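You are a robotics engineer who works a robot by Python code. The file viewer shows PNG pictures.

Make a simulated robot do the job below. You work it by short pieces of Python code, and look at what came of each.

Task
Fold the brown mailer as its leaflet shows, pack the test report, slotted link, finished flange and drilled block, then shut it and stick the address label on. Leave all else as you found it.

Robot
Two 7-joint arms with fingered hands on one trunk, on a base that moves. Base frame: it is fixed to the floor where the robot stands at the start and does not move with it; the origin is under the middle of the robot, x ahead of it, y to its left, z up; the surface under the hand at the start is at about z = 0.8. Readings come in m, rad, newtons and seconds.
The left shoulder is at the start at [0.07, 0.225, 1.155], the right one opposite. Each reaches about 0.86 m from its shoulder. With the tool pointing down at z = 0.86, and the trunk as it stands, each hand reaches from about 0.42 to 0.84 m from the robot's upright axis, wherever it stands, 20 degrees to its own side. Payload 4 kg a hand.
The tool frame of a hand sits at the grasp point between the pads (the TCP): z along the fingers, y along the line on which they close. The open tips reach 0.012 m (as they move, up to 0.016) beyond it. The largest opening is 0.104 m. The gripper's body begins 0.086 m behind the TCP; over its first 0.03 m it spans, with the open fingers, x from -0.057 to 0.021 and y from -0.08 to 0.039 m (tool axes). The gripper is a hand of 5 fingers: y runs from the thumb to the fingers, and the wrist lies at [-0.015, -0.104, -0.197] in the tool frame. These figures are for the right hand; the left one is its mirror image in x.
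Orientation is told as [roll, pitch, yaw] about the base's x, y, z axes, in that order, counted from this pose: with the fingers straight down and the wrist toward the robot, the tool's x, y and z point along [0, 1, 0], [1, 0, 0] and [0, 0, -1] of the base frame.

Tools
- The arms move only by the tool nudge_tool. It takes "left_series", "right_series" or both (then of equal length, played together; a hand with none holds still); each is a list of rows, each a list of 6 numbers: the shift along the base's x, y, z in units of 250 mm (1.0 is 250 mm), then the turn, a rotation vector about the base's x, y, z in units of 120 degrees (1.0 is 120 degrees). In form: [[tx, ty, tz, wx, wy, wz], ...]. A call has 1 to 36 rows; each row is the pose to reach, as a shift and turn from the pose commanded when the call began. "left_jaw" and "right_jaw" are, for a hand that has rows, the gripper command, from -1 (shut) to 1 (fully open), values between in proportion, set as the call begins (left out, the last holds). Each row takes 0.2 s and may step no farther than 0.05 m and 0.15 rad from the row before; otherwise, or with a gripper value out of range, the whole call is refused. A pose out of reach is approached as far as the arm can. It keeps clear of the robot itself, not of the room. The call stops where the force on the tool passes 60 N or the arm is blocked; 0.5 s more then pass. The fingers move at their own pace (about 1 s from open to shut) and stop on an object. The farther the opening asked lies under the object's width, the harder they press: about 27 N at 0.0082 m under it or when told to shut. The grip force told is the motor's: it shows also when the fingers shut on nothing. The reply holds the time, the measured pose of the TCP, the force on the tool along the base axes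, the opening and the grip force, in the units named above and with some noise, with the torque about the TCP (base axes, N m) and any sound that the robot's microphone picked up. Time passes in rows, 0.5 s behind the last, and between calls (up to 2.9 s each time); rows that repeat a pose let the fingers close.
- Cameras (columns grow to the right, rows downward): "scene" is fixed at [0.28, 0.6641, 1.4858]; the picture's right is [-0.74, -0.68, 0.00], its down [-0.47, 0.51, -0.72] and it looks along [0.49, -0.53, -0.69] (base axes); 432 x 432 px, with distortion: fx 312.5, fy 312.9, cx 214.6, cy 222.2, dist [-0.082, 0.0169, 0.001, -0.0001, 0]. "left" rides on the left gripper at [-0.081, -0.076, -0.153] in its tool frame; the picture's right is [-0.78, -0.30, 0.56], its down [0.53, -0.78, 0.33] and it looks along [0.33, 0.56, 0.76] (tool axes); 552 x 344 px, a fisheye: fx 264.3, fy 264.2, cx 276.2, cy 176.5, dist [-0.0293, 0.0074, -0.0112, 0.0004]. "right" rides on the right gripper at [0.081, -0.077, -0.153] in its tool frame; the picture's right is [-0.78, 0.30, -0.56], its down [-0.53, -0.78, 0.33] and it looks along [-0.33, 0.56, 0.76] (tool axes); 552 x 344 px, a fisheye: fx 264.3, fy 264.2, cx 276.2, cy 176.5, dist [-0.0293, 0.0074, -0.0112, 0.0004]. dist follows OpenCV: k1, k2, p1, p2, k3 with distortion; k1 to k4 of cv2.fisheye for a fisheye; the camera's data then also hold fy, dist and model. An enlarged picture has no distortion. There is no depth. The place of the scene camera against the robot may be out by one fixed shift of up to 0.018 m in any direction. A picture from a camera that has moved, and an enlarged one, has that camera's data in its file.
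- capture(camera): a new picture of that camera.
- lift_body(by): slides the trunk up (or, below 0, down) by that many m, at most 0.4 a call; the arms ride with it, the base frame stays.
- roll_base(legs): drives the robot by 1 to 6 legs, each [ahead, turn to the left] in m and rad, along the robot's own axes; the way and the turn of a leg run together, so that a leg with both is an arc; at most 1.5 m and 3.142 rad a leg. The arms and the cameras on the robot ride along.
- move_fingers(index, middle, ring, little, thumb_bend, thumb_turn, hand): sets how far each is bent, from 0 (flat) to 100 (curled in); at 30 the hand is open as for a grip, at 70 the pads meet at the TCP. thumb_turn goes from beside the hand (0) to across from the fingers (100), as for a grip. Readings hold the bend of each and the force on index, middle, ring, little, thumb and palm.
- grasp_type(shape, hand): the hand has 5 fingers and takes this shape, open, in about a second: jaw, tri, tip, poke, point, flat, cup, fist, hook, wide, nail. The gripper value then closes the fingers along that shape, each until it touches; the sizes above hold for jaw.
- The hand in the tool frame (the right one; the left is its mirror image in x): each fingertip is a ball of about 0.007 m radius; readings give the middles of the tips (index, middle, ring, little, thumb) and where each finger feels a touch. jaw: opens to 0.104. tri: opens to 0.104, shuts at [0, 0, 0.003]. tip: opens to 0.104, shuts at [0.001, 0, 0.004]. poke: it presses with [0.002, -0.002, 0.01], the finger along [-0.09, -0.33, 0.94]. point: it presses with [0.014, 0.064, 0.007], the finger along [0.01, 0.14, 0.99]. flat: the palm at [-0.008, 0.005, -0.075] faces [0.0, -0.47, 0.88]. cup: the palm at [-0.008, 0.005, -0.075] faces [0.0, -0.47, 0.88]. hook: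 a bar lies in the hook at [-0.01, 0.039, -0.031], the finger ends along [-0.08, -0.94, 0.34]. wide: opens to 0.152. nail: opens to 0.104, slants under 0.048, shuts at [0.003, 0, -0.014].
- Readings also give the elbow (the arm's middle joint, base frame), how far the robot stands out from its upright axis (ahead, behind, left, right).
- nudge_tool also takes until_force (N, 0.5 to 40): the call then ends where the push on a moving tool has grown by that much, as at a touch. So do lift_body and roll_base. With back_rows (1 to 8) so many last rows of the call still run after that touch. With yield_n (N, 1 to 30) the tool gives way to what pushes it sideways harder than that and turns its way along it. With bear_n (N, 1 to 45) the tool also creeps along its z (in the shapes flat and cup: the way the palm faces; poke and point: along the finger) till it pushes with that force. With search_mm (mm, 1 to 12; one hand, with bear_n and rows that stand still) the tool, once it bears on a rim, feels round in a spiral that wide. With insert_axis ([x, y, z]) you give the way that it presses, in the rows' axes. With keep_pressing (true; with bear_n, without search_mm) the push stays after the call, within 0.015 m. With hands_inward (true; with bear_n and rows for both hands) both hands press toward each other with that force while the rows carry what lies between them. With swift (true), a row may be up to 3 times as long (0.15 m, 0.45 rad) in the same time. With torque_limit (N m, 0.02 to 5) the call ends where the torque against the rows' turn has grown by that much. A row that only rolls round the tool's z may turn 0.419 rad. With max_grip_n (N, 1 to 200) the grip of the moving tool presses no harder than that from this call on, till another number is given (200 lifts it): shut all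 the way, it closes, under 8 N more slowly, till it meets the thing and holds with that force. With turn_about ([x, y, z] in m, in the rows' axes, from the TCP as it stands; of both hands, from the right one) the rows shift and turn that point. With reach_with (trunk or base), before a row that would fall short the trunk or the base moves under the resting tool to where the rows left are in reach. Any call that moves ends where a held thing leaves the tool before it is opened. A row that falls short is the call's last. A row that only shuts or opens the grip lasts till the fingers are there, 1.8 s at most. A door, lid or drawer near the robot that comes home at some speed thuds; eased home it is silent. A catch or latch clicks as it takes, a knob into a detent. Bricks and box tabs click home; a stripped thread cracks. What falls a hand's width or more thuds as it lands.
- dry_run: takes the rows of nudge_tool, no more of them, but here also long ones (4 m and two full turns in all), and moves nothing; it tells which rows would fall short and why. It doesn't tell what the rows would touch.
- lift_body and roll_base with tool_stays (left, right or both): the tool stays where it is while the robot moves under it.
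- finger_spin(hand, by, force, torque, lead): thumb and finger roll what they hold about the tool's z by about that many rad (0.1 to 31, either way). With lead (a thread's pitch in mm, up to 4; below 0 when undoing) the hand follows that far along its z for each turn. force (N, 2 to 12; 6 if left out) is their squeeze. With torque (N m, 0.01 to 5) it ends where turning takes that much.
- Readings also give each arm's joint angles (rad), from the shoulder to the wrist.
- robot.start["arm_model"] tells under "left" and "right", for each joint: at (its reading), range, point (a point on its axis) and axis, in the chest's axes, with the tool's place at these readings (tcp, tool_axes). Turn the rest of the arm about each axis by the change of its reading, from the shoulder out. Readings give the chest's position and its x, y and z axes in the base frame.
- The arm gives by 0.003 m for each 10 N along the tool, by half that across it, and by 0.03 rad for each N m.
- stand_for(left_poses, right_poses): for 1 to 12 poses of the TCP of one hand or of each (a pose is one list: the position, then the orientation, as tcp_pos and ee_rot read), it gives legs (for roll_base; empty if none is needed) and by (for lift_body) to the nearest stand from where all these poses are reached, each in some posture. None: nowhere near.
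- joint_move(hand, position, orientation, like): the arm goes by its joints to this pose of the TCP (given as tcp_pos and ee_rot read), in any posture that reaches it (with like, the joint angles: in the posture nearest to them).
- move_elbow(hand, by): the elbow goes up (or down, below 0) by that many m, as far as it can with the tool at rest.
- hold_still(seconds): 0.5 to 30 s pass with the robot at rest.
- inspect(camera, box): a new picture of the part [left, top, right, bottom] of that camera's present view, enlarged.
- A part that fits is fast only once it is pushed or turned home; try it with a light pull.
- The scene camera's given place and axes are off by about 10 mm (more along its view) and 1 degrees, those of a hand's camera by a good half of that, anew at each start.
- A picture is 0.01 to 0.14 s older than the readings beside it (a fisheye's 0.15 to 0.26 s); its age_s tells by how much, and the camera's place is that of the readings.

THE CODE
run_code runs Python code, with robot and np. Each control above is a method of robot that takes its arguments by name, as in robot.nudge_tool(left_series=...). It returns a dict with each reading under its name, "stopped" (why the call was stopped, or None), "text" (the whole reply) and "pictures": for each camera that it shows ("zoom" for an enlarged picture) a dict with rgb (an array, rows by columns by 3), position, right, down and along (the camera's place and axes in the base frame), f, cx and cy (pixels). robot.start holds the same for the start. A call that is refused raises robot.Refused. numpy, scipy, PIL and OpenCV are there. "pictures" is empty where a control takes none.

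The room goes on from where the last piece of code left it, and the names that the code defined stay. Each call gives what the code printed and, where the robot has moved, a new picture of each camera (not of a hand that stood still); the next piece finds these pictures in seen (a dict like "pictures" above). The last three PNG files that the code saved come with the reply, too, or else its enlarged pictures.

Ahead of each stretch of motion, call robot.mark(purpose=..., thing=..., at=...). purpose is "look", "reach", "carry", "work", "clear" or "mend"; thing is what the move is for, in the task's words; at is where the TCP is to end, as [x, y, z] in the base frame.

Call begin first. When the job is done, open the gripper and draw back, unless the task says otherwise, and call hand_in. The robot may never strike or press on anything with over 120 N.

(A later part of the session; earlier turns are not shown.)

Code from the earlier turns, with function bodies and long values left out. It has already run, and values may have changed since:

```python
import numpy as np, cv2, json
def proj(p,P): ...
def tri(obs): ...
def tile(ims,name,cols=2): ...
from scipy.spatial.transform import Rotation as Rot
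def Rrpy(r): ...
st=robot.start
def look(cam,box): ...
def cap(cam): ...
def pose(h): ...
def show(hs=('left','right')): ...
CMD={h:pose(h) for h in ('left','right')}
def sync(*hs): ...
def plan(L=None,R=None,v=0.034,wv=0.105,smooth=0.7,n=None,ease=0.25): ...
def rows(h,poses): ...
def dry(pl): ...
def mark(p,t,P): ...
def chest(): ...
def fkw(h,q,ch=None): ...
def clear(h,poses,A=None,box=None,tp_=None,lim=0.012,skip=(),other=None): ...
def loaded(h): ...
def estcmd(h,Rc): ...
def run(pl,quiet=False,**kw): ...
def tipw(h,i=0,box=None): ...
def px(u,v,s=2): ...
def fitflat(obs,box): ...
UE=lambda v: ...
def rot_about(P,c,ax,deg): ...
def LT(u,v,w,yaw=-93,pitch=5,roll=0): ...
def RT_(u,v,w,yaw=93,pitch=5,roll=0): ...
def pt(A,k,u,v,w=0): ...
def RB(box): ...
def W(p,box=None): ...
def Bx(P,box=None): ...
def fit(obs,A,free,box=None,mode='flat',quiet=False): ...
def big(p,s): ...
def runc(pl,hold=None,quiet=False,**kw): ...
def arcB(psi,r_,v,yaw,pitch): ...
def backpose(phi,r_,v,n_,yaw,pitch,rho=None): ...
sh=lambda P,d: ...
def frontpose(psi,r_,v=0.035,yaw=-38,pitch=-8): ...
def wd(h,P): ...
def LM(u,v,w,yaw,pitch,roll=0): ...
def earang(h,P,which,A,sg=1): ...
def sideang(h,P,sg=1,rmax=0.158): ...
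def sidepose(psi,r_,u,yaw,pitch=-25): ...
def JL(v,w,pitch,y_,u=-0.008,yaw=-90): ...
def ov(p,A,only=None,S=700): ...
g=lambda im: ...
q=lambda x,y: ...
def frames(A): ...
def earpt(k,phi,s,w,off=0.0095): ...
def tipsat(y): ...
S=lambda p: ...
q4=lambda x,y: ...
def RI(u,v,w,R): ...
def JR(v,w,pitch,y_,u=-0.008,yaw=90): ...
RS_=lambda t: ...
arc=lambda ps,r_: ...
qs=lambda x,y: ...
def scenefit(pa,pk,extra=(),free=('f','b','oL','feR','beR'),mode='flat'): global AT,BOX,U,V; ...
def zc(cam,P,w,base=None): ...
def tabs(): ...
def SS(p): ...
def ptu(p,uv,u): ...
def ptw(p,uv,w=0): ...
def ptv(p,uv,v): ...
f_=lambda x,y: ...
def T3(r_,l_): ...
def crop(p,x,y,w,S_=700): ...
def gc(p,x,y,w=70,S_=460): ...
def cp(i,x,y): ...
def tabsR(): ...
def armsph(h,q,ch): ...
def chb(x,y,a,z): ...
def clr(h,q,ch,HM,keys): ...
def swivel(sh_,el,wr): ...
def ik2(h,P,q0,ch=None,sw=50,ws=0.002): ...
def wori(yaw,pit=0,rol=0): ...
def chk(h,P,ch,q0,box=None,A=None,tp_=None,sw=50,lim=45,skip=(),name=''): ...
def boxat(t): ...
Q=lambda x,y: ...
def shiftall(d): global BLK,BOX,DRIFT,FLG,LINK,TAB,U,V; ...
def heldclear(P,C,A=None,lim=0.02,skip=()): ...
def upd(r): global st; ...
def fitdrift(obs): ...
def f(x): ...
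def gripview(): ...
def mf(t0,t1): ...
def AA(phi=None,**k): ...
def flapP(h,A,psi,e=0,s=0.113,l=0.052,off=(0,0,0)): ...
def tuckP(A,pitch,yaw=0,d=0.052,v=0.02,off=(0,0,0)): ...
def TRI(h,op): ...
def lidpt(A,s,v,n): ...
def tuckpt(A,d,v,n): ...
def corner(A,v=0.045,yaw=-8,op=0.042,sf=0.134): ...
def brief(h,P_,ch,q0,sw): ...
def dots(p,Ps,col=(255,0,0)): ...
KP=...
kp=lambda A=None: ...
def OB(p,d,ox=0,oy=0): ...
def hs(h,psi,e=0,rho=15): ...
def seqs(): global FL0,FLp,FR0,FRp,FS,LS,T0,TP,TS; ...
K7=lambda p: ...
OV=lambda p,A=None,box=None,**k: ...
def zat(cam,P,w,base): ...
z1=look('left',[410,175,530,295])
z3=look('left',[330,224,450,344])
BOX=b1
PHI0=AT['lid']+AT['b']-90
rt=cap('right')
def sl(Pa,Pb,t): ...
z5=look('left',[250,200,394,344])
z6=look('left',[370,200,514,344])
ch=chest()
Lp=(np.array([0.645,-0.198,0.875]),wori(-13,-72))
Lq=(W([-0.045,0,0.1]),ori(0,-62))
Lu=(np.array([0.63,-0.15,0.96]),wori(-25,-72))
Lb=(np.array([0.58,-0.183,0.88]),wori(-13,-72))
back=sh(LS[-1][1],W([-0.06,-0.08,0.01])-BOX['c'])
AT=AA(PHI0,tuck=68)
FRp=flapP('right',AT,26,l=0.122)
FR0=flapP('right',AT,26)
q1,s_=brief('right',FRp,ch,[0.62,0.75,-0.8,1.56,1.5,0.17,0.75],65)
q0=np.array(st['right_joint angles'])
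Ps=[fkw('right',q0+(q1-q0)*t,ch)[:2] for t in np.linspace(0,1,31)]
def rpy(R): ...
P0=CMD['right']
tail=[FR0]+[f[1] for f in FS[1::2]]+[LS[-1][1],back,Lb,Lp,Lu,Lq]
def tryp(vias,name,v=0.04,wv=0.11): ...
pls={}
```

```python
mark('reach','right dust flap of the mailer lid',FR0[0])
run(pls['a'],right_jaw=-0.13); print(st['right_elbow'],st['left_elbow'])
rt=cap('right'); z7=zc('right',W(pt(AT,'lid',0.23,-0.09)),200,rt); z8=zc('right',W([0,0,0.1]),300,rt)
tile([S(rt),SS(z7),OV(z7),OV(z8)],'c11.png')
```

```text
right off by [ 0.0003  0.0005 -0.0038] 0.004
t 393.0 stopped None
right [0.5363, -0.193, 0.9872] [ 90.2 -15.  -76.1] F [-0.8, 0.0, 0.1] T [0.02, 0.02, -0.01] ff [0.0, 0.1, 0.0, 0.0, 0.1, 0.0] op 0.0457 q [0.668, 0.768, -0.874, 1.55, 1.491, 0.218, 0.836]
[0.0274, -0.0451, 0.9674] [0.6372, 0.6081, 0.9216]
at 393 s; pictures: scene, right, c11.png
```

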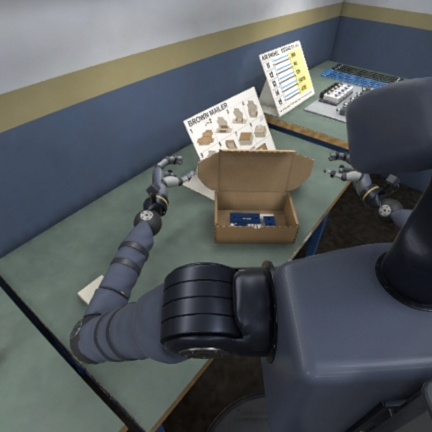

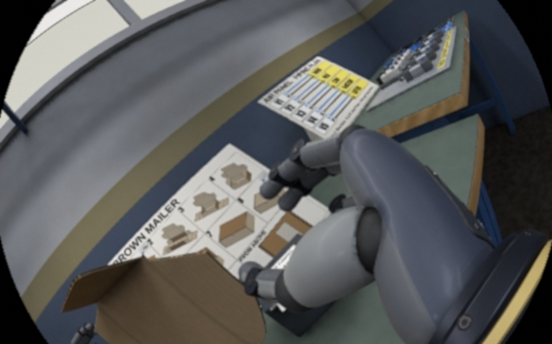

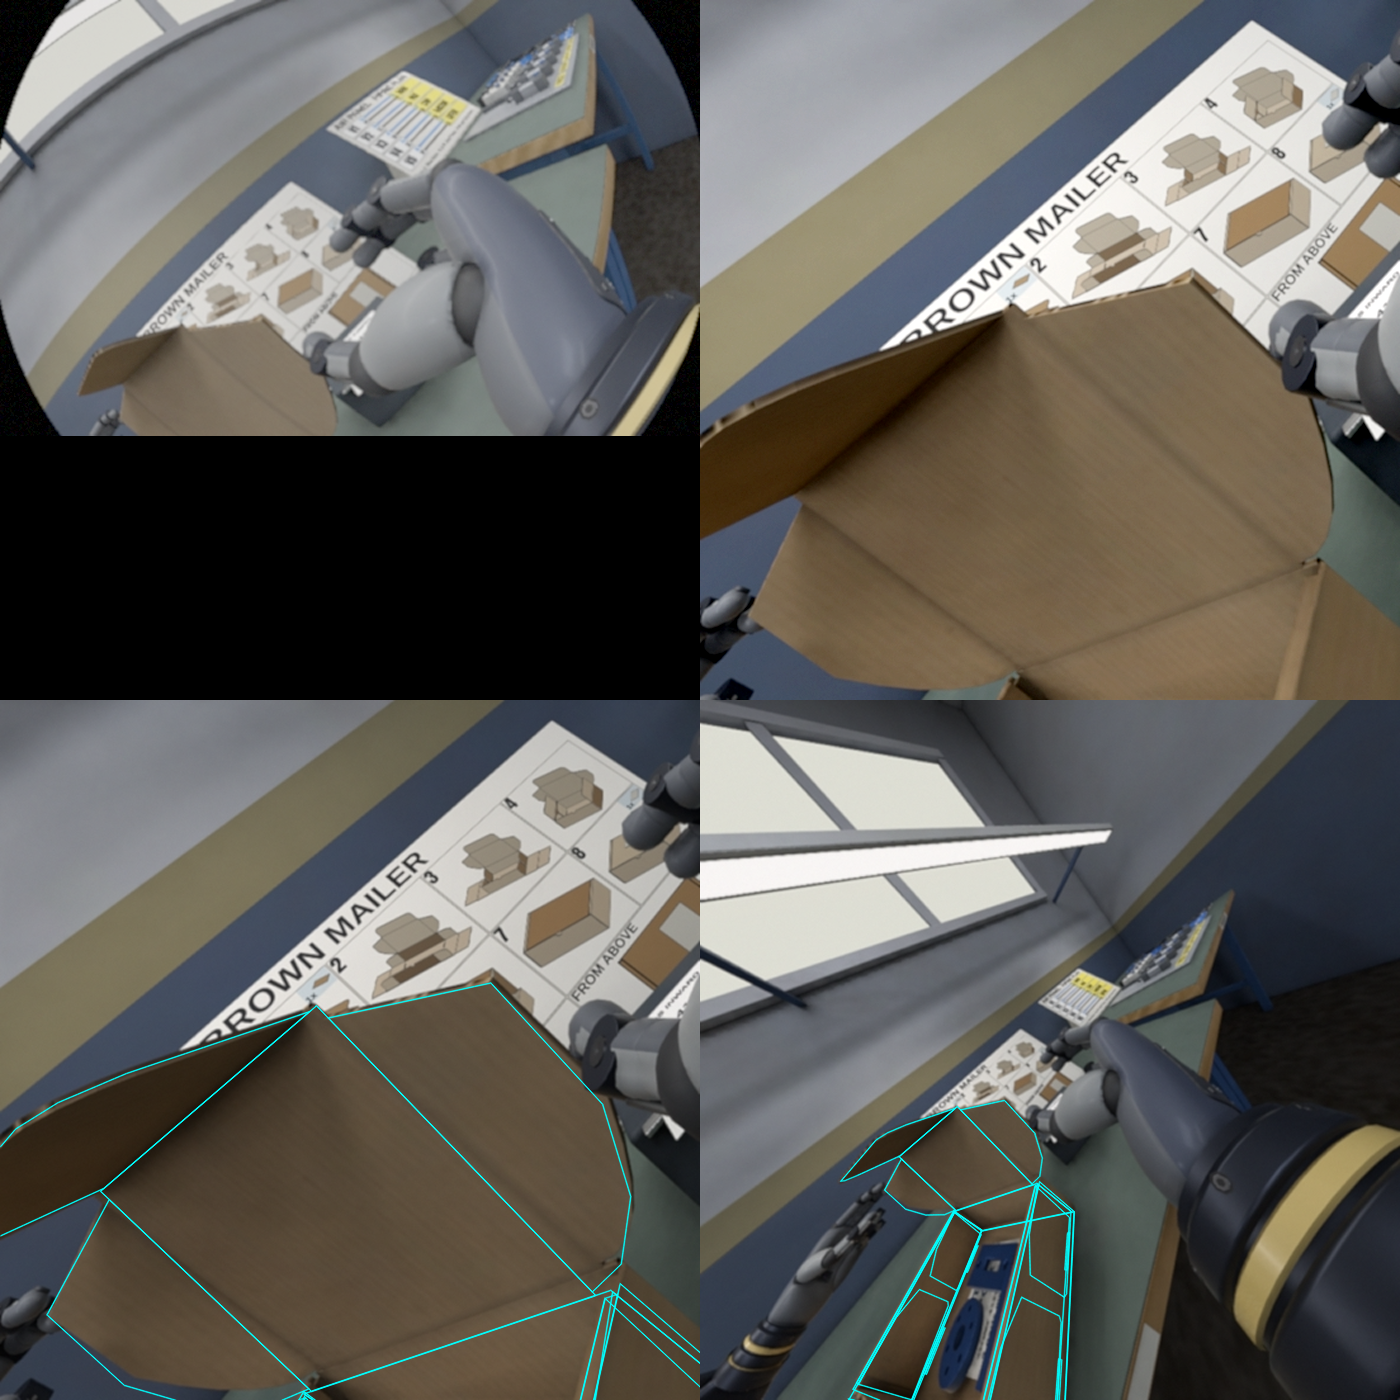

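```python
T_={'HR':[(z7,q(602,565)),(z6,q(160,345)),(z1,q(245,403))],'HL':[(z7,q(319,670)),(z5,q(125,562)),(z3,q(52,518))],
'TL':[(z5,q(546,186)),(z7,q(100,495))],'TR':[(z7,q(312,307)),(z6,q(303,238))],'dR':[(z7,q(492,273)),(z6,q(323,303))],'dL':[(z5,q(287,160)),(z7,q(50,617))]}
M_={'HR':('lid',.157,-.1125),'HL':('lid',.157,.1125),**KP}
for k,o in T_.items():
    X,e=tri(o); print(k,Bx(X).round(4),'model',pt(AT,*M_[k]).round(4),[list(a) for a in e])
za2=zc('right',W(pt(AT,'lid',0.157,-0.1125)),90,rt); print(proj(rt,W(pt(AT,'lid',0.157,-0.1125))))
zb2=look('right',[150,194,300,344]); lf=cap('left'); zb3=look('left',[240,224,360,344])
tile([SS(za2),SS(zb2),SS(zb3),OV(zb2)],'c12.png')
```

```text
HR [ 0.0835 -0.1165  0.0803] model [ 0.0785 -0.1125  0.077 ] [[np.float64(-1.5), np.float64(6.4)], [np.float64(-1.2), np.float64(-3.0)], [np.float64(2.6), np.float64(-1.6)]]
HL [0.0835 0.1122 0.0802] model [0.0785 0.1125 0.077 ] [[np.float64(-4.4), np.float64(4.4)], [np.float64(-3.2), np.float64(-3.9)], [np.float64(4.0), np.float64(-5.5)]]
TL [0.0895 0.1068 0.2316] model [0.0924 0.1125 0.2309] [[np.float64(-4.8), np.float64(4.9)], [np.float64(-2.4), np.float64(-2.3)]]
TR [ 0.0875 -0.118   0.2319] model [ 0.0924 -0.1125  0.2309] [[np.float64(-0.4), np.float64(-0.4)], [np.float64(-0.2), np.float64(0.2)]]
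dR [ 0.0866 -0.189   0.203 ] model [ 0.0907 -0.1813  0.2   ] [[np.float64(0.5), np.float64(0.7)], [np.float64(0.2), np.float64(-0.3)]]
dL [0.0632 0.1731 0.2012] model [0.0638 0.1762 0.2024] [[np.float64(-1.8), np.float64(2.5)], [np.float64(-0.6), np.float64(-1.1)]]
[252.84145497 355.67640563]
at 393 s; pictures: c12.png
```

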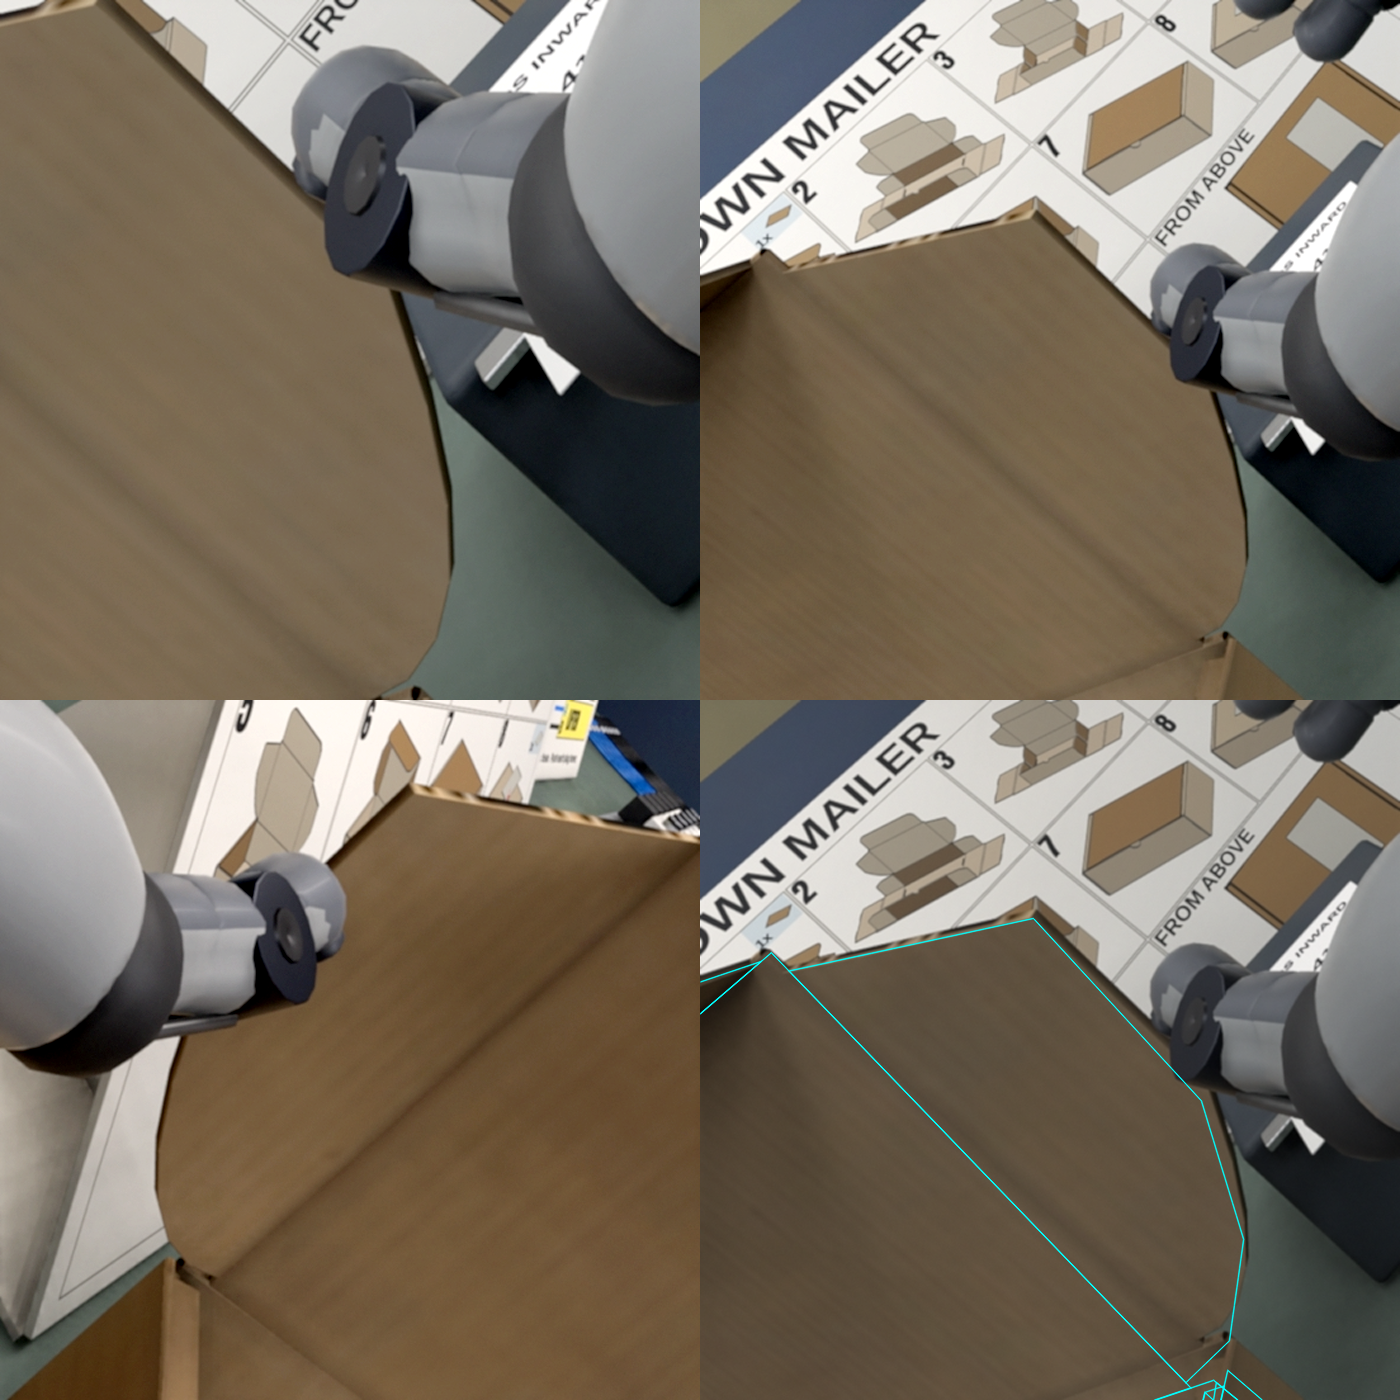

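```python
BOX=dict(BOX,c=W([0,-0.0045,0])); AT=dict(AT,b=87.0,dR=1.0,dL=20.8); PHI0=-1.7; AT=AA(PHI0,tuck=68)
DZ=np.array([0,0,0.002])
FL0=sh(flapP('left',AT,42),DZ); FR0=sh(flapP('right',AT,26),DZ)
FS=[]
for t in np.linspace(0,1,9)[1:]:
    A=AA(PHI0,dL=AT['dL']+(99-AT['dL'])*t,dR=AT['dR']+(99-AT['dR'])*t); FS.append((sh(flapP('left',A,42+27*t),DZ),sh(flapP('right',A,26+43*t),DZ),A))
LS=[]
for t in np.linspace(0,1,6)[1:]:
    A=AA(PHI0+(39-PHI0)*t,dL=99,dR=99); LS.append((sh(flapP('left',A,69,9*t),DZ),sh(flapP('right',A,69,9*t),DZ),A))
for l_,r_,A in FS[1::2]+LS:
    print(round(A['lid']),round(A['dR']),clear('left',[l_],A,tp_=TRI('left',0.002),lim=0.02,skip=('dL',),other=[r_]),clear('right',[r_],A,tp_=TRI('right',0.002),lim=0.02,skip=('dR',)))
pl=plan(L=[FL0],R=[FR0],v=0.02); print(len(pl['left']),clear('left',pl['left'],AT,tp_=TRI('left',0.036),lim=0.02),clear('right',pl['right'],AT,tp_=TRI('right',0.036),lim=0.02))
dry({'left':pl['left']+[f[0] for f in FS+LS],'right':pl['right']+[f[1] for f in FS+LS]})
tile([OV(z5),OV(z6),OV(z7),OV(zb2)],'c13.png')
```

```text
1 26 {} {}
1 50 {} {}
1 74 {} {}
1 99 {} {}
9 99 {} {}
18 99 {} {}
26 99 {} {}
34 99 {} {}
42 99 {} {}
4 {'dL': (np.float64(13.3), 'index3', 3)} {'dR': (np.float64(12.7), 'thumb3', 1)}
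DRY every row is in reach
left fingertips at the last pose, as now bent (base frame): [[0.747, 0.118, 0.953], [0.749, 0.122, 0.935], [0.7, 0.172, 0.92], [0.699, 0.18, 0.91], [0.692, 0.105, 0.928]]
right fingertips at the last pose, as now bent (base frame): [[0.549, -0.047, 0.956], [0.545, -0.05, 0.939], [0.505, 0.008, 0.924], [0.497, 0.01, 0.913], [0.572, 0.005, 0.932]]
at 393 s; pictures: scene, c13.png
```

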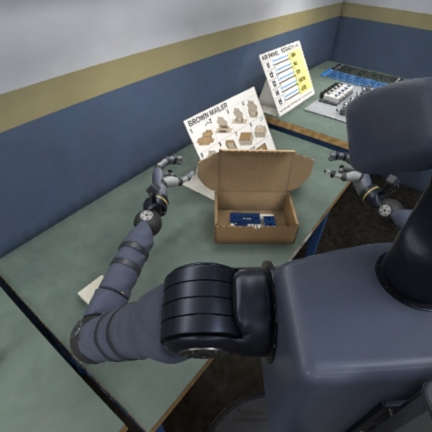

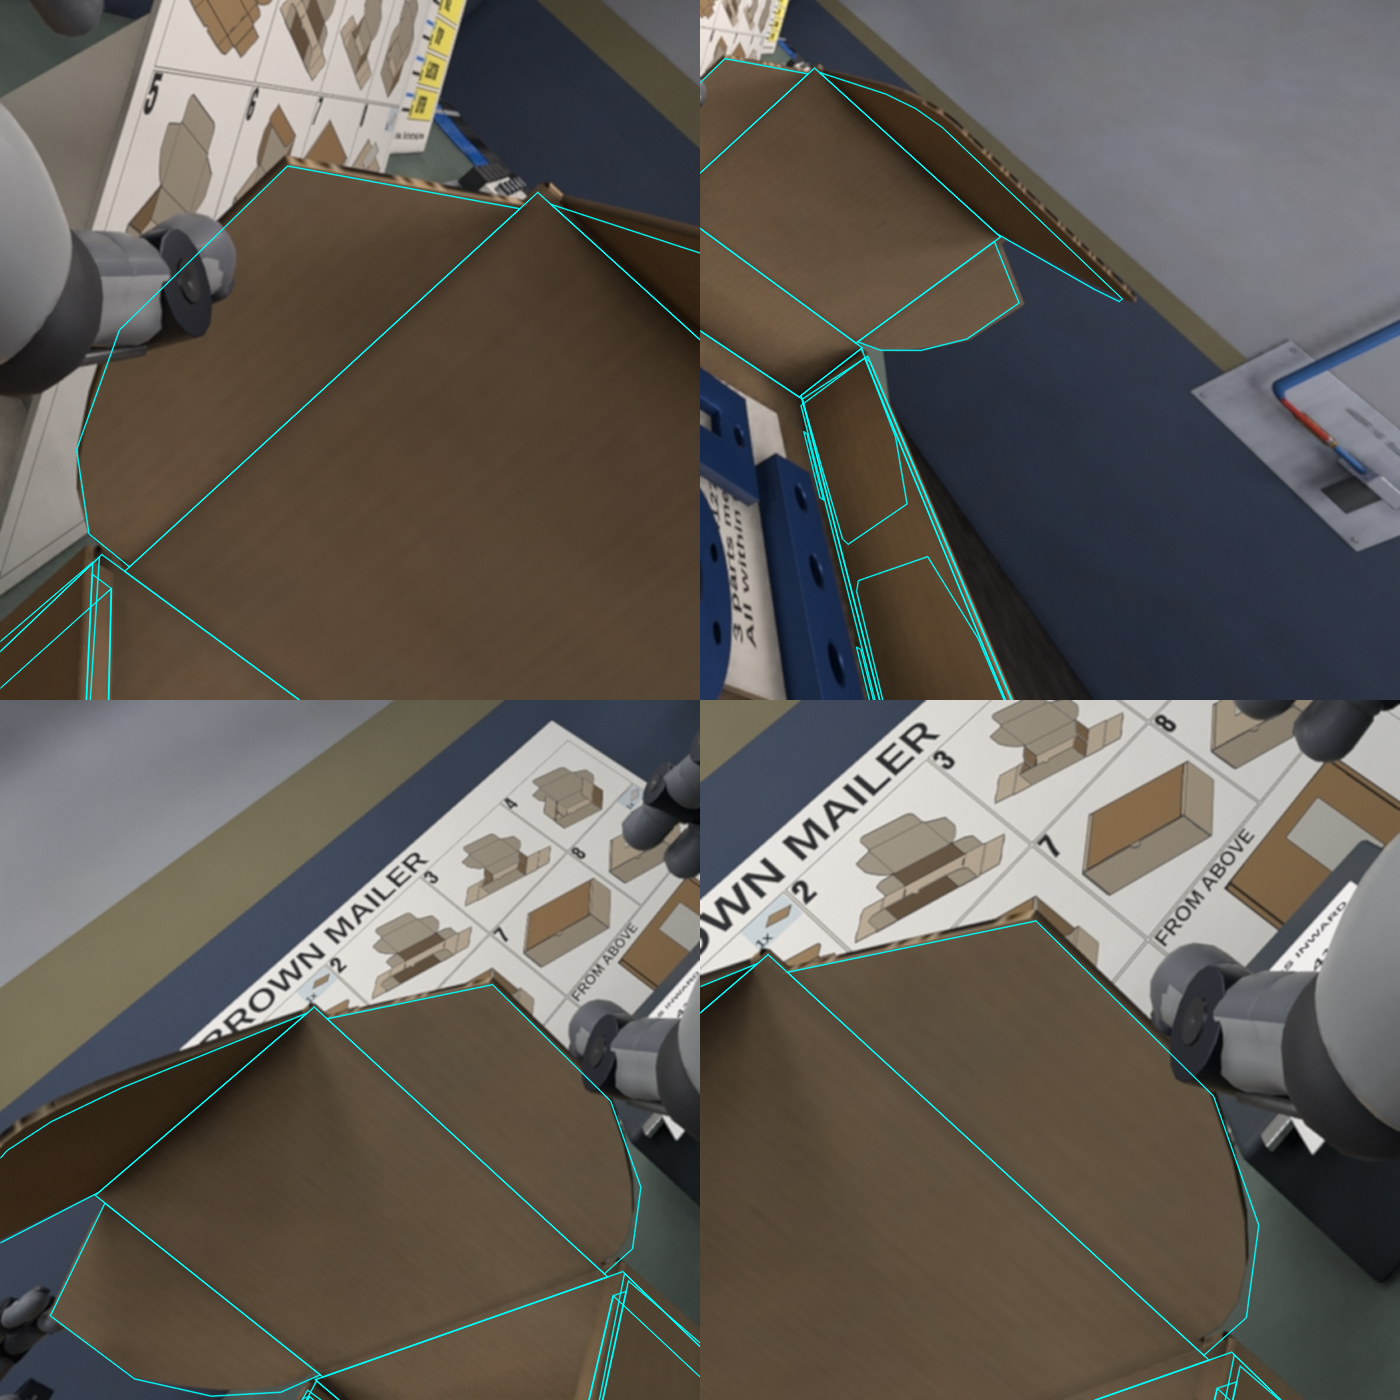

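```python
mark('reach','dust flaps of the mailer lid',FR0[0])
pl=plan(L=[FL0],R=[FR0],n=5)
run(pl,left_jaw=-0.4,right_jaw=-0.4,quiet=True)
run({'left':[FL0]*3,'right':[FR0]*3},left_jaw=-1,right_jaw=-1,max_grip_n=12)
for h in ('left','right'): print(h,st[h+'_fingertips'],st[h+'_touch'])
lf=cap('left'); rt=cap('right'); zl=look('left',[200,144,400,344]); zr=look('right',[152,144,352,344])
tile([OV(zl),OV(zr)],'c14.png')
```

```text
right off by [-0.0017 -0.0016  0.0047] 0.005
t 395.7 stopped None
left [0.8254, 0.078, 0.9934] [-89.8 -15.   -8.1] F [-0.1, 0.6, -0.4] T [0.01, 0.02, 0.0] ff [0.0, 0.0, 0.0, 0.0, 0.1, 0.0] op 0.011 q [0.342, 0.67, -0.386, 1.684, -0.693, -0.138, 2.775]
right [0.5838, -0.1476, 0.9924] [ 89.5 -15.2 -76. ] F [-0.5, 0.0, 0.0] T [0.0, -0.02, -0.02] ff [0.5, 0.1, 0.0, 0.1, 0.0, 0.0] op 0.0112 q [0.716, 0.667, -0.953, 1.595, 2.0, 0.291, 0.265]
left [[-0.0093, 0.0109, 0.0041], [0.0089, 0.0112, 0.0036], [0.0253, -0.0072, -0.0548], [0.0361, -0.0075, -0.0613], [-0.0002, -0.0142, 0.0023]] None
right [[0.0091, 0.0119, 0.0039], [-0.009, 0.0081, 0.0047], [-0.0247, -0.0066, -0.0547], [-0.0369, -0.0083, -0.0616], [0.0009, -0.0152, 0.0045]] [[0.0097, 0.0058, 0.0014], None, None, None, None]
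at 396 s; pictures: scene, right, left, c14.png
```

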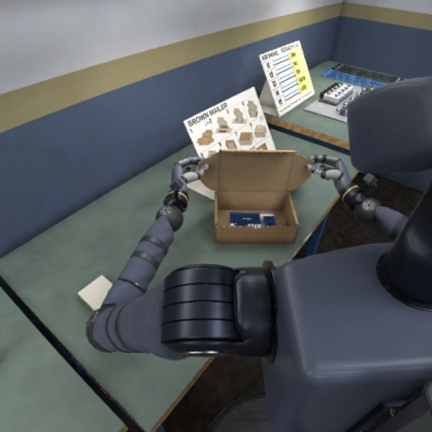

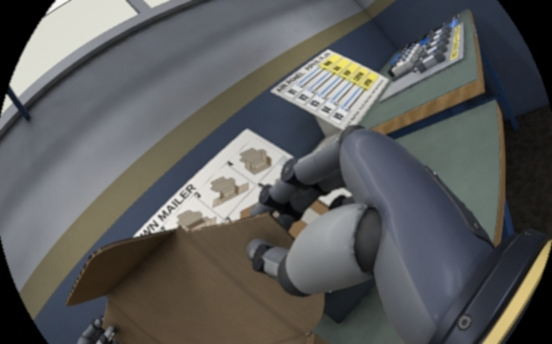

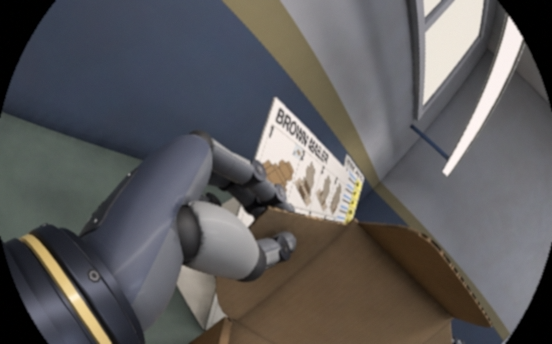

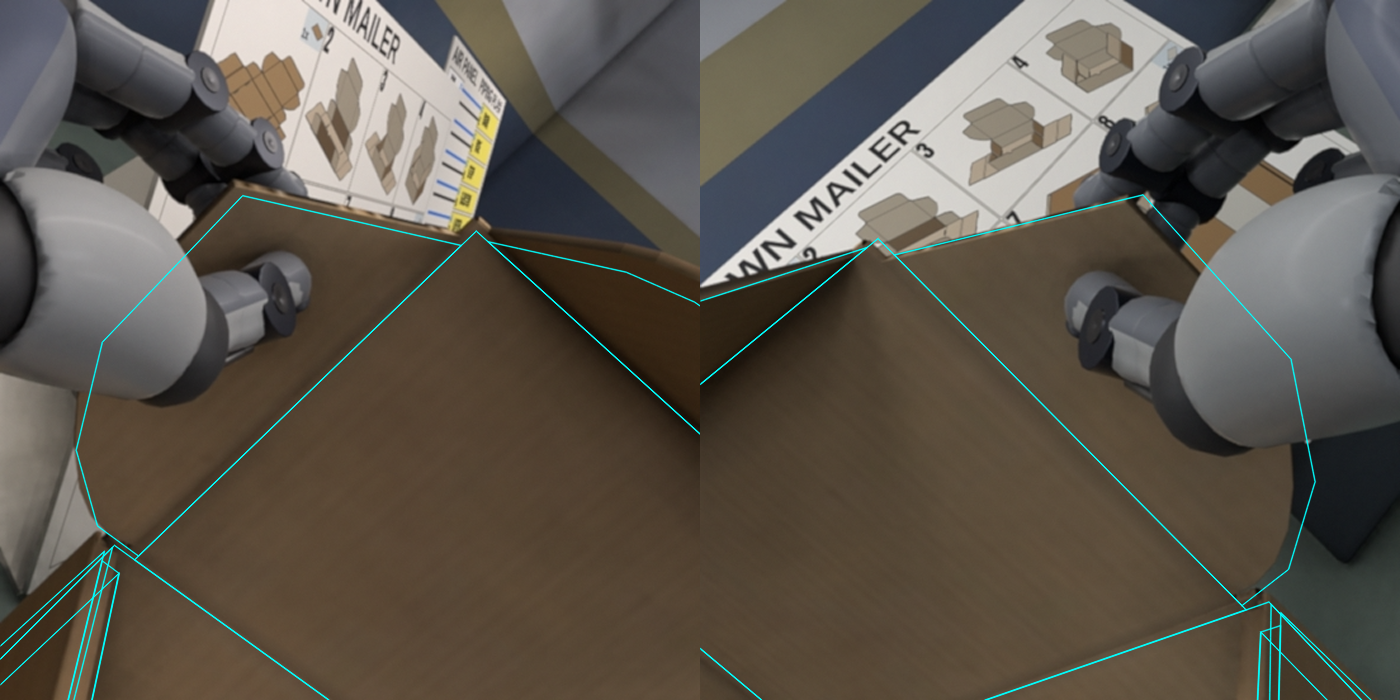

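```python
print(pose('left')[0]-FL0[0],pose('right')[0]-FR0[0],CMD['left'][0]-FL0[0],CMD['right'][0]-FR0[0])
pl=plan(L=[f[0] for f in FS],R=[f[1] for f in FS],n=14,smooth=0.4,ease=0.5)
pl={h:[CMD[h]]+p for h,p in pl.items()}
mark('work','dust flaps of the mailer lid',FS[-1][1][0])
runc(pl)
for h in ('left','right'): print(h,st[h+'_fingertips'],st[h+'_touch'],(RB(BOX).T@np.array(st[h+'_ft_force'])).round(1))
A_=FS[-1][2]
lf=cap('left'); rt=cap('right'); sc=cap('scene'); zl=look('left',[200,104,440,344]); zr=look('right',[112,104,352,344]); zs=zc('scene',W([0.05,0,0.15]),130,sc)
tile([OV(zl,A_),OV(zr,A_),SS(zs),OV(zs,A_)],'c15.png')
```

```text
[ 0.00022789 -0.00119043 -0.00059254] [ 0.00036595  0.00056923 -0.00107166] [0. 0. 0.] [0. 0. 0.]
left off by [0.0276 0.0194 0.0019] 0.15
right off by [-0.0208 -0.0243  0.0003] 0.245
NOTE ['the left forearm leant on something, up to 67 N', 'hardest press of base, trunk or arm so far: 65 N', 'stops so far: 1', 'stopped in row 12 (left hand): the arm was blocked (forearm on something outside); the commanded pose is now the measured one']
t 399.6 stopped stopped in row 12 (left hand): the arm was blocked (forearm on something outside); the commanded pose is now the measured one
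left [0.7866, 0.0871, 0.9969] [-89.7 -15.2  10.4] F [2.0, 1.3, -1.4] T [-0.05, 0.09, 0.0] ff [9.7, 2.3, 0.0, 0.0, 9.8, 0.0] op 0.0014 q [0.234, 0.497, -0.407, 1.915, -0.812, -0.63, 2.59]
right [0.5765, -0.0926, 0.9953] [  89.4  -15.2 -104.7] F [-1.0, -1.9, -0.7] T [0.01, 0.02, -0.03] ff [4.8, 7.2, 0.0, 0.0, 10.1, 0.1] op 0.0 q [0.649, 0.476, -1.082, 1.845, 2.272, 1.124, -0.319]
left [[-0.009, 0.0078, 0.0039], [0.0095, 0.0032, 0.0024], [0.0252, -0.0042, -0.0666], [0.0369, -0.0043, -0.0691], [-0.0007, -0.0088, 0.0032]] [[-0.01, 0.003, 0.005], [0.0077, -0.0031, 0.0015], None, None, [0.0008, -0.0037, 0.0017]] [ 0.3  2.4 -1.4]
right [[0.0087, 0.0067, 0.0043], [-0.0077, 0.0032, 0.003], [-0.0252, -0.0039, -0.0643], [-0.0365, -0.0052, -0.0702], [0.0005, -0.0088, 0.0033]] [[0.0108, 0.0027, 0.0036], [-0.0057, -0.0019, 0.0052], None, None, [-0.0007, -0.0045, 0.0032]] [ 0.8 -2.  -0.7]
at 400 s; hardest press of base, trunk or arm so far: 65 N; pictures: scene, right, left, c15.png
```

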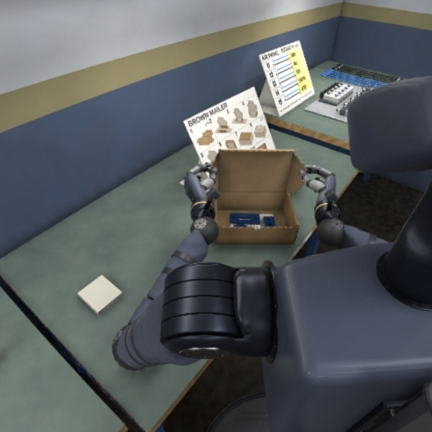

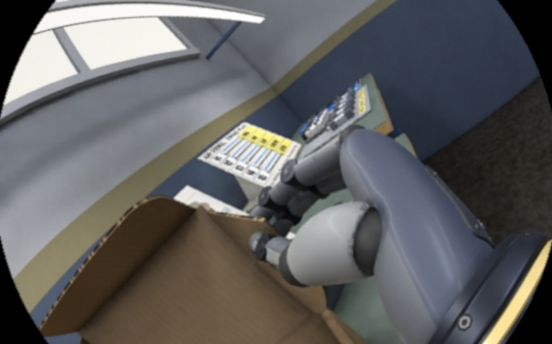

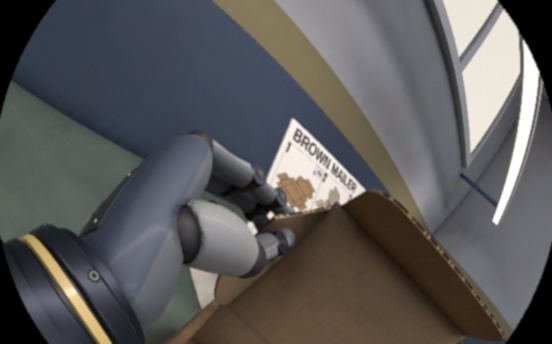

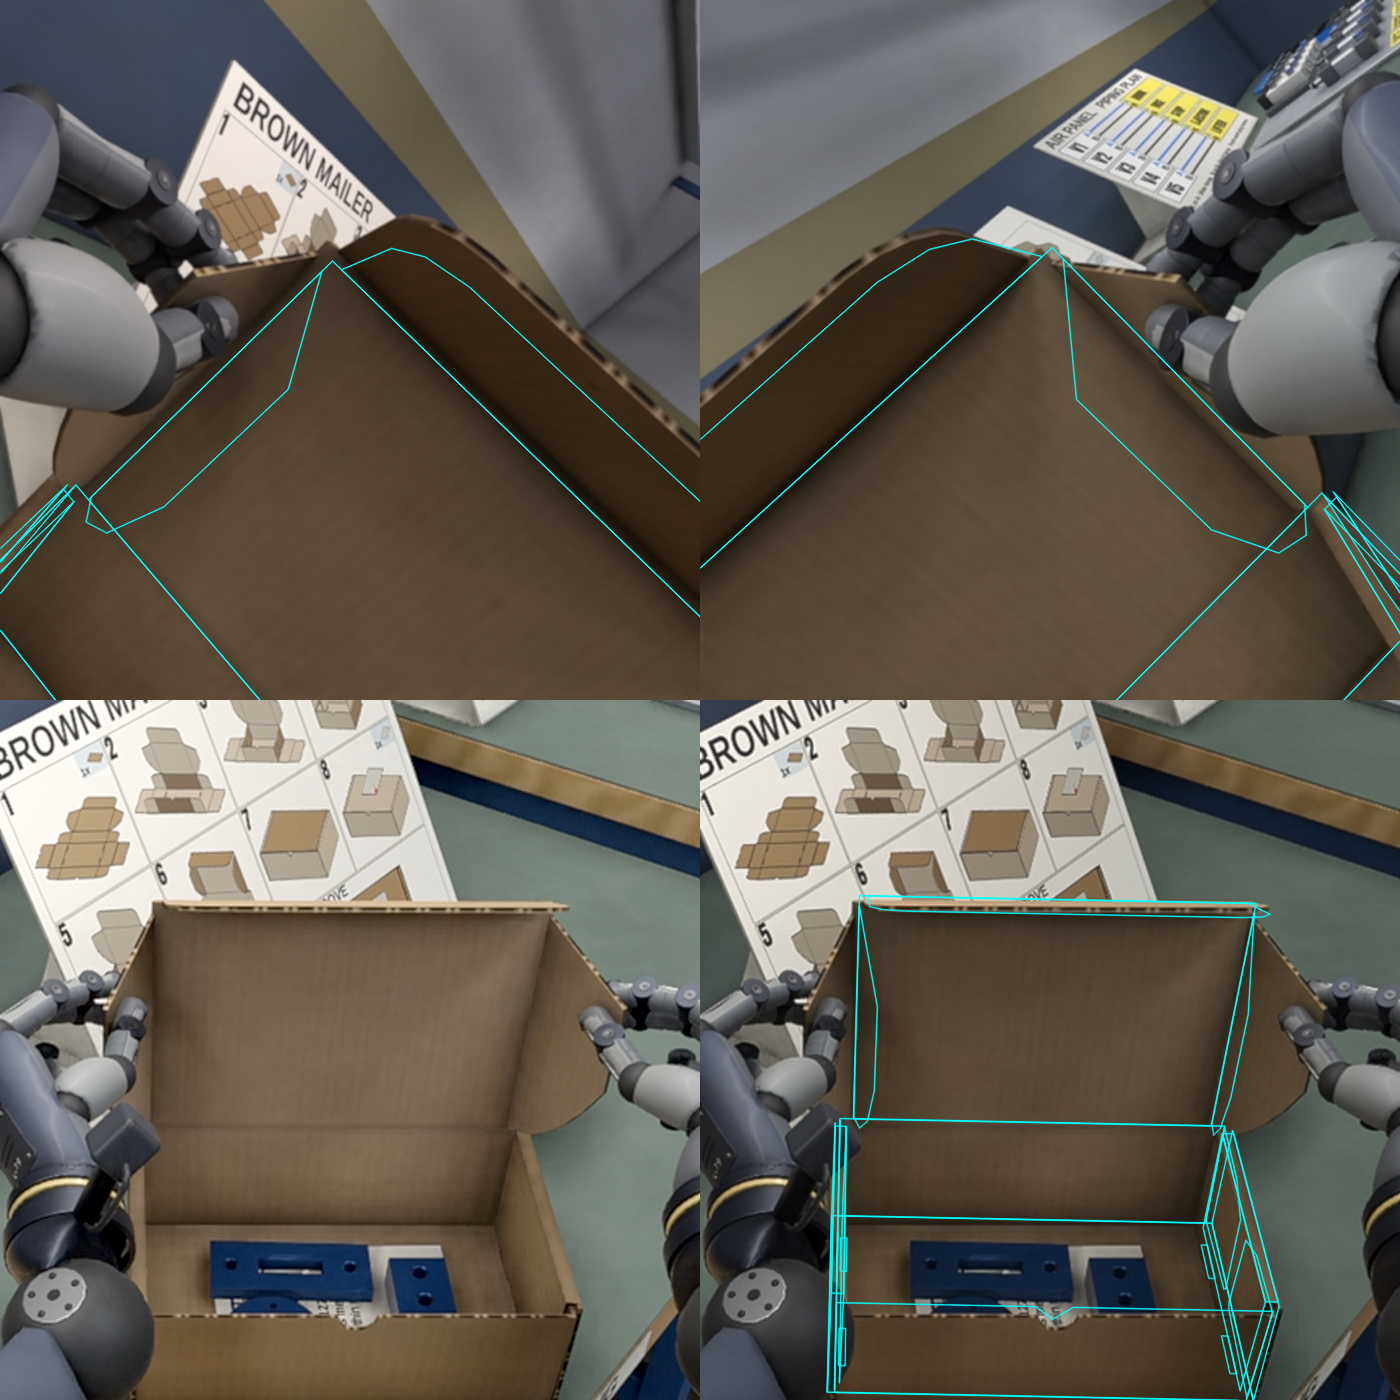

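```python
print(st['left_elbow'],st['right_elbow']); ch=chest(); print(ch[0])
qL=np.array(st['left_joint angles']); p,R,pts,_=fkw('left',qL,ch); print('swivel now',swivel(pts[1],pts[3],pts[5]),pts.round(3))
for sw in (45,60,75):
    qq=qL.copy(); print('sw',sw)
    for nm,P in [('now',pose('left')),('F7',FS[-1][0]),('L2',LS[2][0]),('L',LS[-1][0])]:
        qq=chk('left',P,ch,qq,sw=sw,tp_=TRI('left',0.002),name=nm,lim=90)
qq=np.array(st['right_joint angles']); p,R,pts,_=fkw('right',qq,ch); print('right swivel',swivel(pts[1],pts[3],pts[5]))
for nm,P in [('now',pose('right')),('F7',FS[-1][1]),('L',LS[-1][1])]:
    qq=chk('right',P,ch,qq,sw=45,tp_=TRI('right',0.002),name=nm,lim=90)
```

```text
[0.5884, 0.5532, 0.8743] [0.1064, -0.0106, 0.9218]
[0.2057 0.4221 1.1561]
swivel now 36.648014063834225 [[0.368 0.473 1.156]
 [0.42  0.519 1.156]
 [0.469 0.535 1.071]
 [0.59  0.555 0.875]
 [0.619 0.459 0.89 ]
 [0.656 0.262 0.957]
 [0.695 0.225 0.965]]
sw 45
now err 0.0 0.0 d 0.401 sw 45 el [0.62 0.57 0.89] [ 0.29  0.6  -0.52  1.92 -0.84 -0.72  2.72] {'table': (43, 'upper')}
F7 err 0.0 0.0 d 0.403 sw 45 el [0.62 0.53 0.89] [ 0.41  0.53 -0.74  1.91 -0.93 -1.05  2.74] {'table': (43, 'upper')}
L2 err 0.0 0.0 d 0.371 sw 45 el [0.61 0.56 0.89] [ 0.28  0.58 -0.74  2.04 -0.91 -1.1   2.66] {'table': (36, 'upper')}
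L err 0.0 0.0 d 0.364 sw 45 el [0.6  0.58 0.89] [ 0.21  0.6  -0.75  2.06 -0.92 -1.12  2.65] {'table': (34, 'upper')}
sw 60
now err 0.0 0.0 d 0.401 sw 60 el [0.66 0.57 0.94] [ 0.45  0.77 -0.79  1.92 -0.84 -0.88  2.93] {'table': (88, 'upper')}
F7 err 0.0 0.0 d 0.403 sw 60 el [0.67 0.53 0.94] [ 0.6   0.67 -1.01  1.91 -0.86 -1.22  2.89] {'table': (87, 'upper')}
L2 err 0.0 0.0 d 0.371 sw 60 el [0.66 0.56 0.93] [ 0.49  0.72 -1.02  2.04 -0.84 -1.28  2.82] {'table': (81, 'upper')}
L err 0.0 0.0 d 0.364 sw 60 el [0.65 0.57 0.93] [ 0.43  0.74 -1.03  2.06 -0.85 -1.3   2.8 ] {'table': (76, 'upper')}
sw 75
now err 0.0 0.0 d 0.401 sw 64 el [0.67 0.57 0.95] [ 0.51  0.8  -0.86  1.92 -0.83 -0.92  2.97] {}
F7 err 0.0 0.0 d 0.403 sw 68 el [0.69 0.52 0.97] [ 0.72  0.72 -1.17  1.91 -0.81 -1.3   2.97] {}
L2 err 0.0 0.0 d 0.371 sw 74 el [0.7  0.54 0.98] [ 0.75  0.8  -1.34  2.04 -0.75 -1.43  2.97] {}
L err 0.0 0.0 d 0.364 sw 75 el [0.7  0.55 0.98] [ 0.72  0.82 -1.38  2.06 -0.76 -1.47  2.96] {'table': (80, 'wrist')}
right swivel -53.39681623639507
now err 0.0 0.0 d 0.419 sw -45 el [0.11 0.02 0.9 ] [ 0.54  0.42 -0.94  1.84  2.23  1.03 -0.4 ] {}
F7 err 0.0 0.0 d 0.451 sw -45 el [0.18 0.03 0.9 ] [ 0.66  0.23 -1.12  1.71  2.14  1.43 -0.4 ] {}
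L err 0.0 0.0 d 0.418 sw -45 el [0.15 0.04 0.89] [ 0.57  0.29 -1.24  1.85  2.18  1.58 -0.47] {}
at 400 s; hardest press of base, trunk or arm so far: 65 N; pictures: none, as the robot has not moved
```

```python
def armsph(h,q,ch):
    p,R,pts,ax=fkw(h,q,ch); Cs=[];rs=[];ns=[]
    for a,b,r0,r1,n in ((pts[1],pts[3],.065,.075,'upper'),(pts[3],pts[5],.075,.043,'fore')):
        for t in np.linspace(0,1,9): Cs.append(a*(1-t)+b*t); rs.append(r0*(1-t)+r1*t); ns.append(n)
    return np.array(Cs),np.array(rs),ns,p,R,pts
CG=[corner(AA(ph,tuck=tk,dL=90,dR=90))[0] for ph,tk in ((39,62),(50,80),(58,105),(66,105))]
for dz in (0.1,0.16):
  c2=(ch[0]+[0,0,dz],ch[1])
  for sw in (15,35):
    qq=qL.copy(); print('dz',dz,'sw',sw)
    for nm,P in [('now',pose('left')),('F7',FS[-1][0]),('L',LS[-1][0])]+[('C%d'%i,c) for i,c in enumerate(CG)]:
        qq=chk('left',P,c2,qq,sw=sw,tp_=TRI('left',0.002),name=nm,lim=60)
  qq=np.array(st['right_joint angles'])
  for nm,P in [('now',pose('right')),('F7',FS[-1][1]),('L',LS[-1][1]),('Lp',Lp),('Lq',Lq)]:
    qq=chk('right',P,c2,qq,sw=45,tp_=TRI('right',0.002),name='R'+nm,lim=40)
```

```text
dz 0.1 sw 15
now err 0.0 0.0 d 0.459 sw 15 el [0.49 0.53 0.93] [ 0.07  0.18 -0.16  1.67 -1.46 -0.26  2.97] {'table': (58, 'upper')}
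F7 err 0.0 0.0 d 0.462 sw 15 el [0.49 0.51 0.93] [ 0.11  0.17 -0.36  1.66 -1.46 -0.6   2.93] {'table': (58, 'upper')}
L err 0.0 0.0 d 0.434 sw 15 el [0.46 0.57 0.93] [-0.09  0.22 -0.38  1.78 -1.39 -0.64  2.8 ] {'table': (57, 'upper')}
C0 err 0.0 0.0 d 0.458 sw 15 el [0.59 0.36 1.02] [ 0.7   0.08 -0.31  1.68  0.24 -1.88  0.21] {}
C1 err 0.0 0.0 d 0.373 sw 15 el [0.54 0.45 0.95] [ 0.34  0.16 -0.32  2.03  0.1  -1.46  0.24] {}
C2 err 0.0 0.0 d 0.367 sw 15 el [0.47 0.56 0.93] [-0.05  0.23 -0.34  2.05 -0.25 -0.62  0.44] {'table': (58, 'upper')}
C3 err 0.0 0.0 d 0.388 sw 15 el [0.46 0.58 0.93] [-0.13  0.24 -0.35  1.97 -0.61 -0.36  0.78] {'table': (59, 'upper')}
dz 0.1 sw 35
now err 0.001 0.01 d 0.457 sw 22 el [0.52 0.54 0.94] [ 0.09  0.28 -0.26  1.68 -1.38 -0.36  2.97] {}
F7 err 0.0 0.0 d 0.461 sw 29 el [0.54 0.53 0.95] [ 0.18  0.33 -0.55  1.66 -1.34 -0.79  2.97] {}
L err 0.0 0.0 d 0.434 sw 35 el [0.54 0.58 0.95] [ 0.05  0.45 -0.66  1.78 -1.25 -0.91  2.9 ] {}
C0 err 0.0 0.0 d 0.458 sw 35 el [0.65 0.4  1.05] [ 0.81  0.31 -0.58  1.68  0.53 -1.78  0.47] {}
C1 err 0.0 0.0 d 0.373 sw 35 el [0.61 0.49 0.99] [ 0.47  0.42 -0.56  2.03  0.23 -1.41  0.54] {}
C2 err 0.0 0.0 d 0.367 sw 35 el [0.56 0.58 0.96] [ 0.09  0.49 -0.58  2.05 -0.45 -0.72  0.9 ] {}
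C3 err 0.0 0.0 d 0.388 sw 35 el [0.54 0.6  0.96] [ 0.01  0.49 -0.61  1.97 -0.88 -0.57  1.27] {}
Rnow err 0.0 0.0 d 0.475 sw -45 el [0.1  0.04 0.98] [ 0.45  0.38 -1.01  1.6   1.95  0.97 -0.09] {}
RF7 err 0.0 0.0 d 0.504 sw -45 el [0.17 0.05 0.99] [ 0.57  0.2  -1.19  1.46  2.    1.38 -0.13] {}
RL err 0.0 0.0 d 0.48 sw -45 el [0.14 0.06 0.97] [ 0.49  0.26 -1.31  1.58  2.08  1.51 -0.21] {}
RLp err 0.012 0.06 d 0.641 sw -45 el [0.26 0.03 1.05] [ 0.94  0.03 -2.42  0.12  1.81  1.11  0.43] {'stand': (19, 'index3'), 'standside': (39, 'index3'), 'label': (-7, 'thumb3'), 'table': (37, 'wrist')}
RLq err 0.0 0.0 d 0.529 sw -45 el [0.2  0.09 0.98] [ 0.55  0.04 -1.46  1.33  1.94  1.39 -1.35] {}
dz 0.16 sw 15
now err 0.007 0.09 d 0.478 sw 7 el [0.46 0.51 0.99] [ 0.04  0.08 -0.07  1.59 -1.56 -0.16  2.97] {}
F7 err 0.007 0.09 d 0.483 sw 9 el [0.47 0.5  0.99] [ 0.07  0.09 -0.3   1.56 -1.56 -0.53  2.97] {}
L err 0.004 0.05 d 0.471 sw 12 el [0.45 0.56 0.99] [-0.09  0.17 -0.36  1.62 -1.56 -0.61  2.97] {}
C0 err 0.0 0.0 d 0.468 sw 15 el [0.57 0.38 1.05] [ 0.6   0.09 -0.33  1.63  0.21 -1.74  0.2 ] {}
C1 err 0.0 0.0 d 0.396 sw 15 el [0.52 0.48 1.  ] [ 0.24  0.17 -0.34  1.94  0.06 -1.27  0.24] {}
C2 err 0.0 0.0 d 0.408 sw 15 el [0.46 0.57 0.99] [-0.09  0.22 -0.35  1.89 -0.4  -0.44  0.59] {}
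C3 err 0.0 0.0 d 0.434 sw 15 el [0.45 0.58 0.99] [-0.14  0.23 -0.37  1.78 -1.14 -0.24  1.31] {}
dz 0.16 sw 35
now err 0.007 0.1 d 0.478 sw 9 el [0.47 0.52 0.99] [ 0.04  0.11 -0.1   1.59 -1.53 -0.19  2.97] {}
F7 err 0.007 0.09 d 0.483 sw 11 el [0.48 0.51 0.99] [ 0.08  0.12 -0.33  1.56 -1.53 -0.56  2.97] {}
L err 0.004 0.05 d 0.471 sw 16 el [0.46 0.56 0.99] [-0.07  0.21 -0.41  1.62 -1.52 -0.66  2.97] {}
C0 err 0.0 0.0 d 0.468 sw 35 el [0.63 0.41 1.09] [ 0.71  0.31 -0.6   1.63  0.47 -1.65  0.45] {}
C1 err 0.0 0.0 d 0.396 sw 35 el [0.6  0.51 1.04] [ 0.36  0.42 -0.58  1.94  0.15 -1.24  0.55] {}
C2 err 0.0 0.0 d 0.408 sw 35 el [0.54 0.59 1.02] [ 0.05  0.47 -0.62  1.89 -0.66 -0.59  1.11] {}
C3 err 0.0 0.0 d 0.434 sw 35 el [0.53 0.6  1.01] [-0.01  0.46 -0.65  1.78 -1.21 -0.5   1.6 ] {}
Rnow err 0.0 0.0 d 0.515 sw -45 el [0.11 0.06 1.03] [ 0.43  0.33 -1.04  1.4   1.79  0.97  0.12] {}
RF7 err 0.0 0.0 d 0.542 sw -45 el [0.18 0.07 1.04] [ 0.54  0.15 -1.22  1.25  1.93  1.36  0.05] {}
RL err 0.0 0.0 d 0.523 sw -45 el [0.15 0.08 1.02] [ 0.46  0.21 -1.34  1.36  2.02  1.46 -0.03] {}
RLp err 0.034 0.15 d 0.641 sw -45 el [0.25 0.04 1.1 ] [ 0.89  0.01 -2.54  0.12  1.96  1.07  0.37] {'stand': (37, 'index3'), 'label': (8, 'thumb3')}
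RLq err 0.0 0.0 d 0.571 sw -45 el [0.21 0.12 1.03] [ 0.51 -0.03 -1.49  1.07  1.87  1.37 -1.15] {}
at 400 s; hardest press of base, trunk or arm so far: 65 N; pictures: none, as the robot has not moved
```

```python
mark('mend','left elbow off the table',pose('left')[0])
pL,pR=pose('left'),pose('right')
r=upd(robot.lift_body(by=0.08,tool_stays='both')); show(); print(st['left_elbow'],st['right_elbow'],chest()[0]); print([l for l in r['text'].split('\n') if not l.startswith(('time','left','right','chest'))])
print(pose('left')[0]-pL[0],pose('right')[0]-pR[0]); sync()
lf=cap('left'); rt=cap('right'); sc=cap('scene'); A_=AA(PHI0,dL=68,dR=58,tuck=64); zl=look('left',[200,104,440,344]); zr=look('right',[112,104,352,344]); zs=zc('scene',W([0.05,0,0.15]),130,sc)
tile([OV(zl,A_),OV(zr,A_),SS(zs),OV(zs,A_)],'c16.png')
```

```text
t 401.4 stopped None
left [0.7878, 0.0866, 0.9958] [-89.7 -15.   10.5] F [2.7, 1.6, -1.0] T [-0.09, 0.11, 0.04] ff [9.6, 2.4, 0.0, 0.1, 10.1, 0.0] op 0.0017 q [0.12, 0.356, -0.328, 1.726, -1.237, -0.445, 2.906]
right [0.5773, -0.0932, 0.9944] [  89.4  -15.1 -104.7] F [-1.7, -1.2, -0.7] T [0.02, -0.06, -0.06] ff [4.1, 8.9, 0.1, 0.1, 10.9, 0.1] op 0.0 q [0.569, 0.443, -1.141, 1.653, 2.073, 1.08, -0.091]
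[0.5384, 0.5487, 0.9281] [0.1037, 0.0116, 0.984] [0.2067 0.4224 1.2352]
['trunk travel left (down, up): [-0.731, 0.209]', 'robot x, y, heading: [0.2083, 0.4231, -0.844]', 'stands out: [0.655, 0.27, 0.405, 0.425]', 'hardest press of base, trunk or arm so far: 65 N', 'stops so far: 1']
[ 0.0012 -0.0005 -0.0011] [ 0.0008 -0.0006 -0.0009]
at 401 s; hardest press of base, trunk or arm so far: 65 N; pictures: scene, c16.png
```

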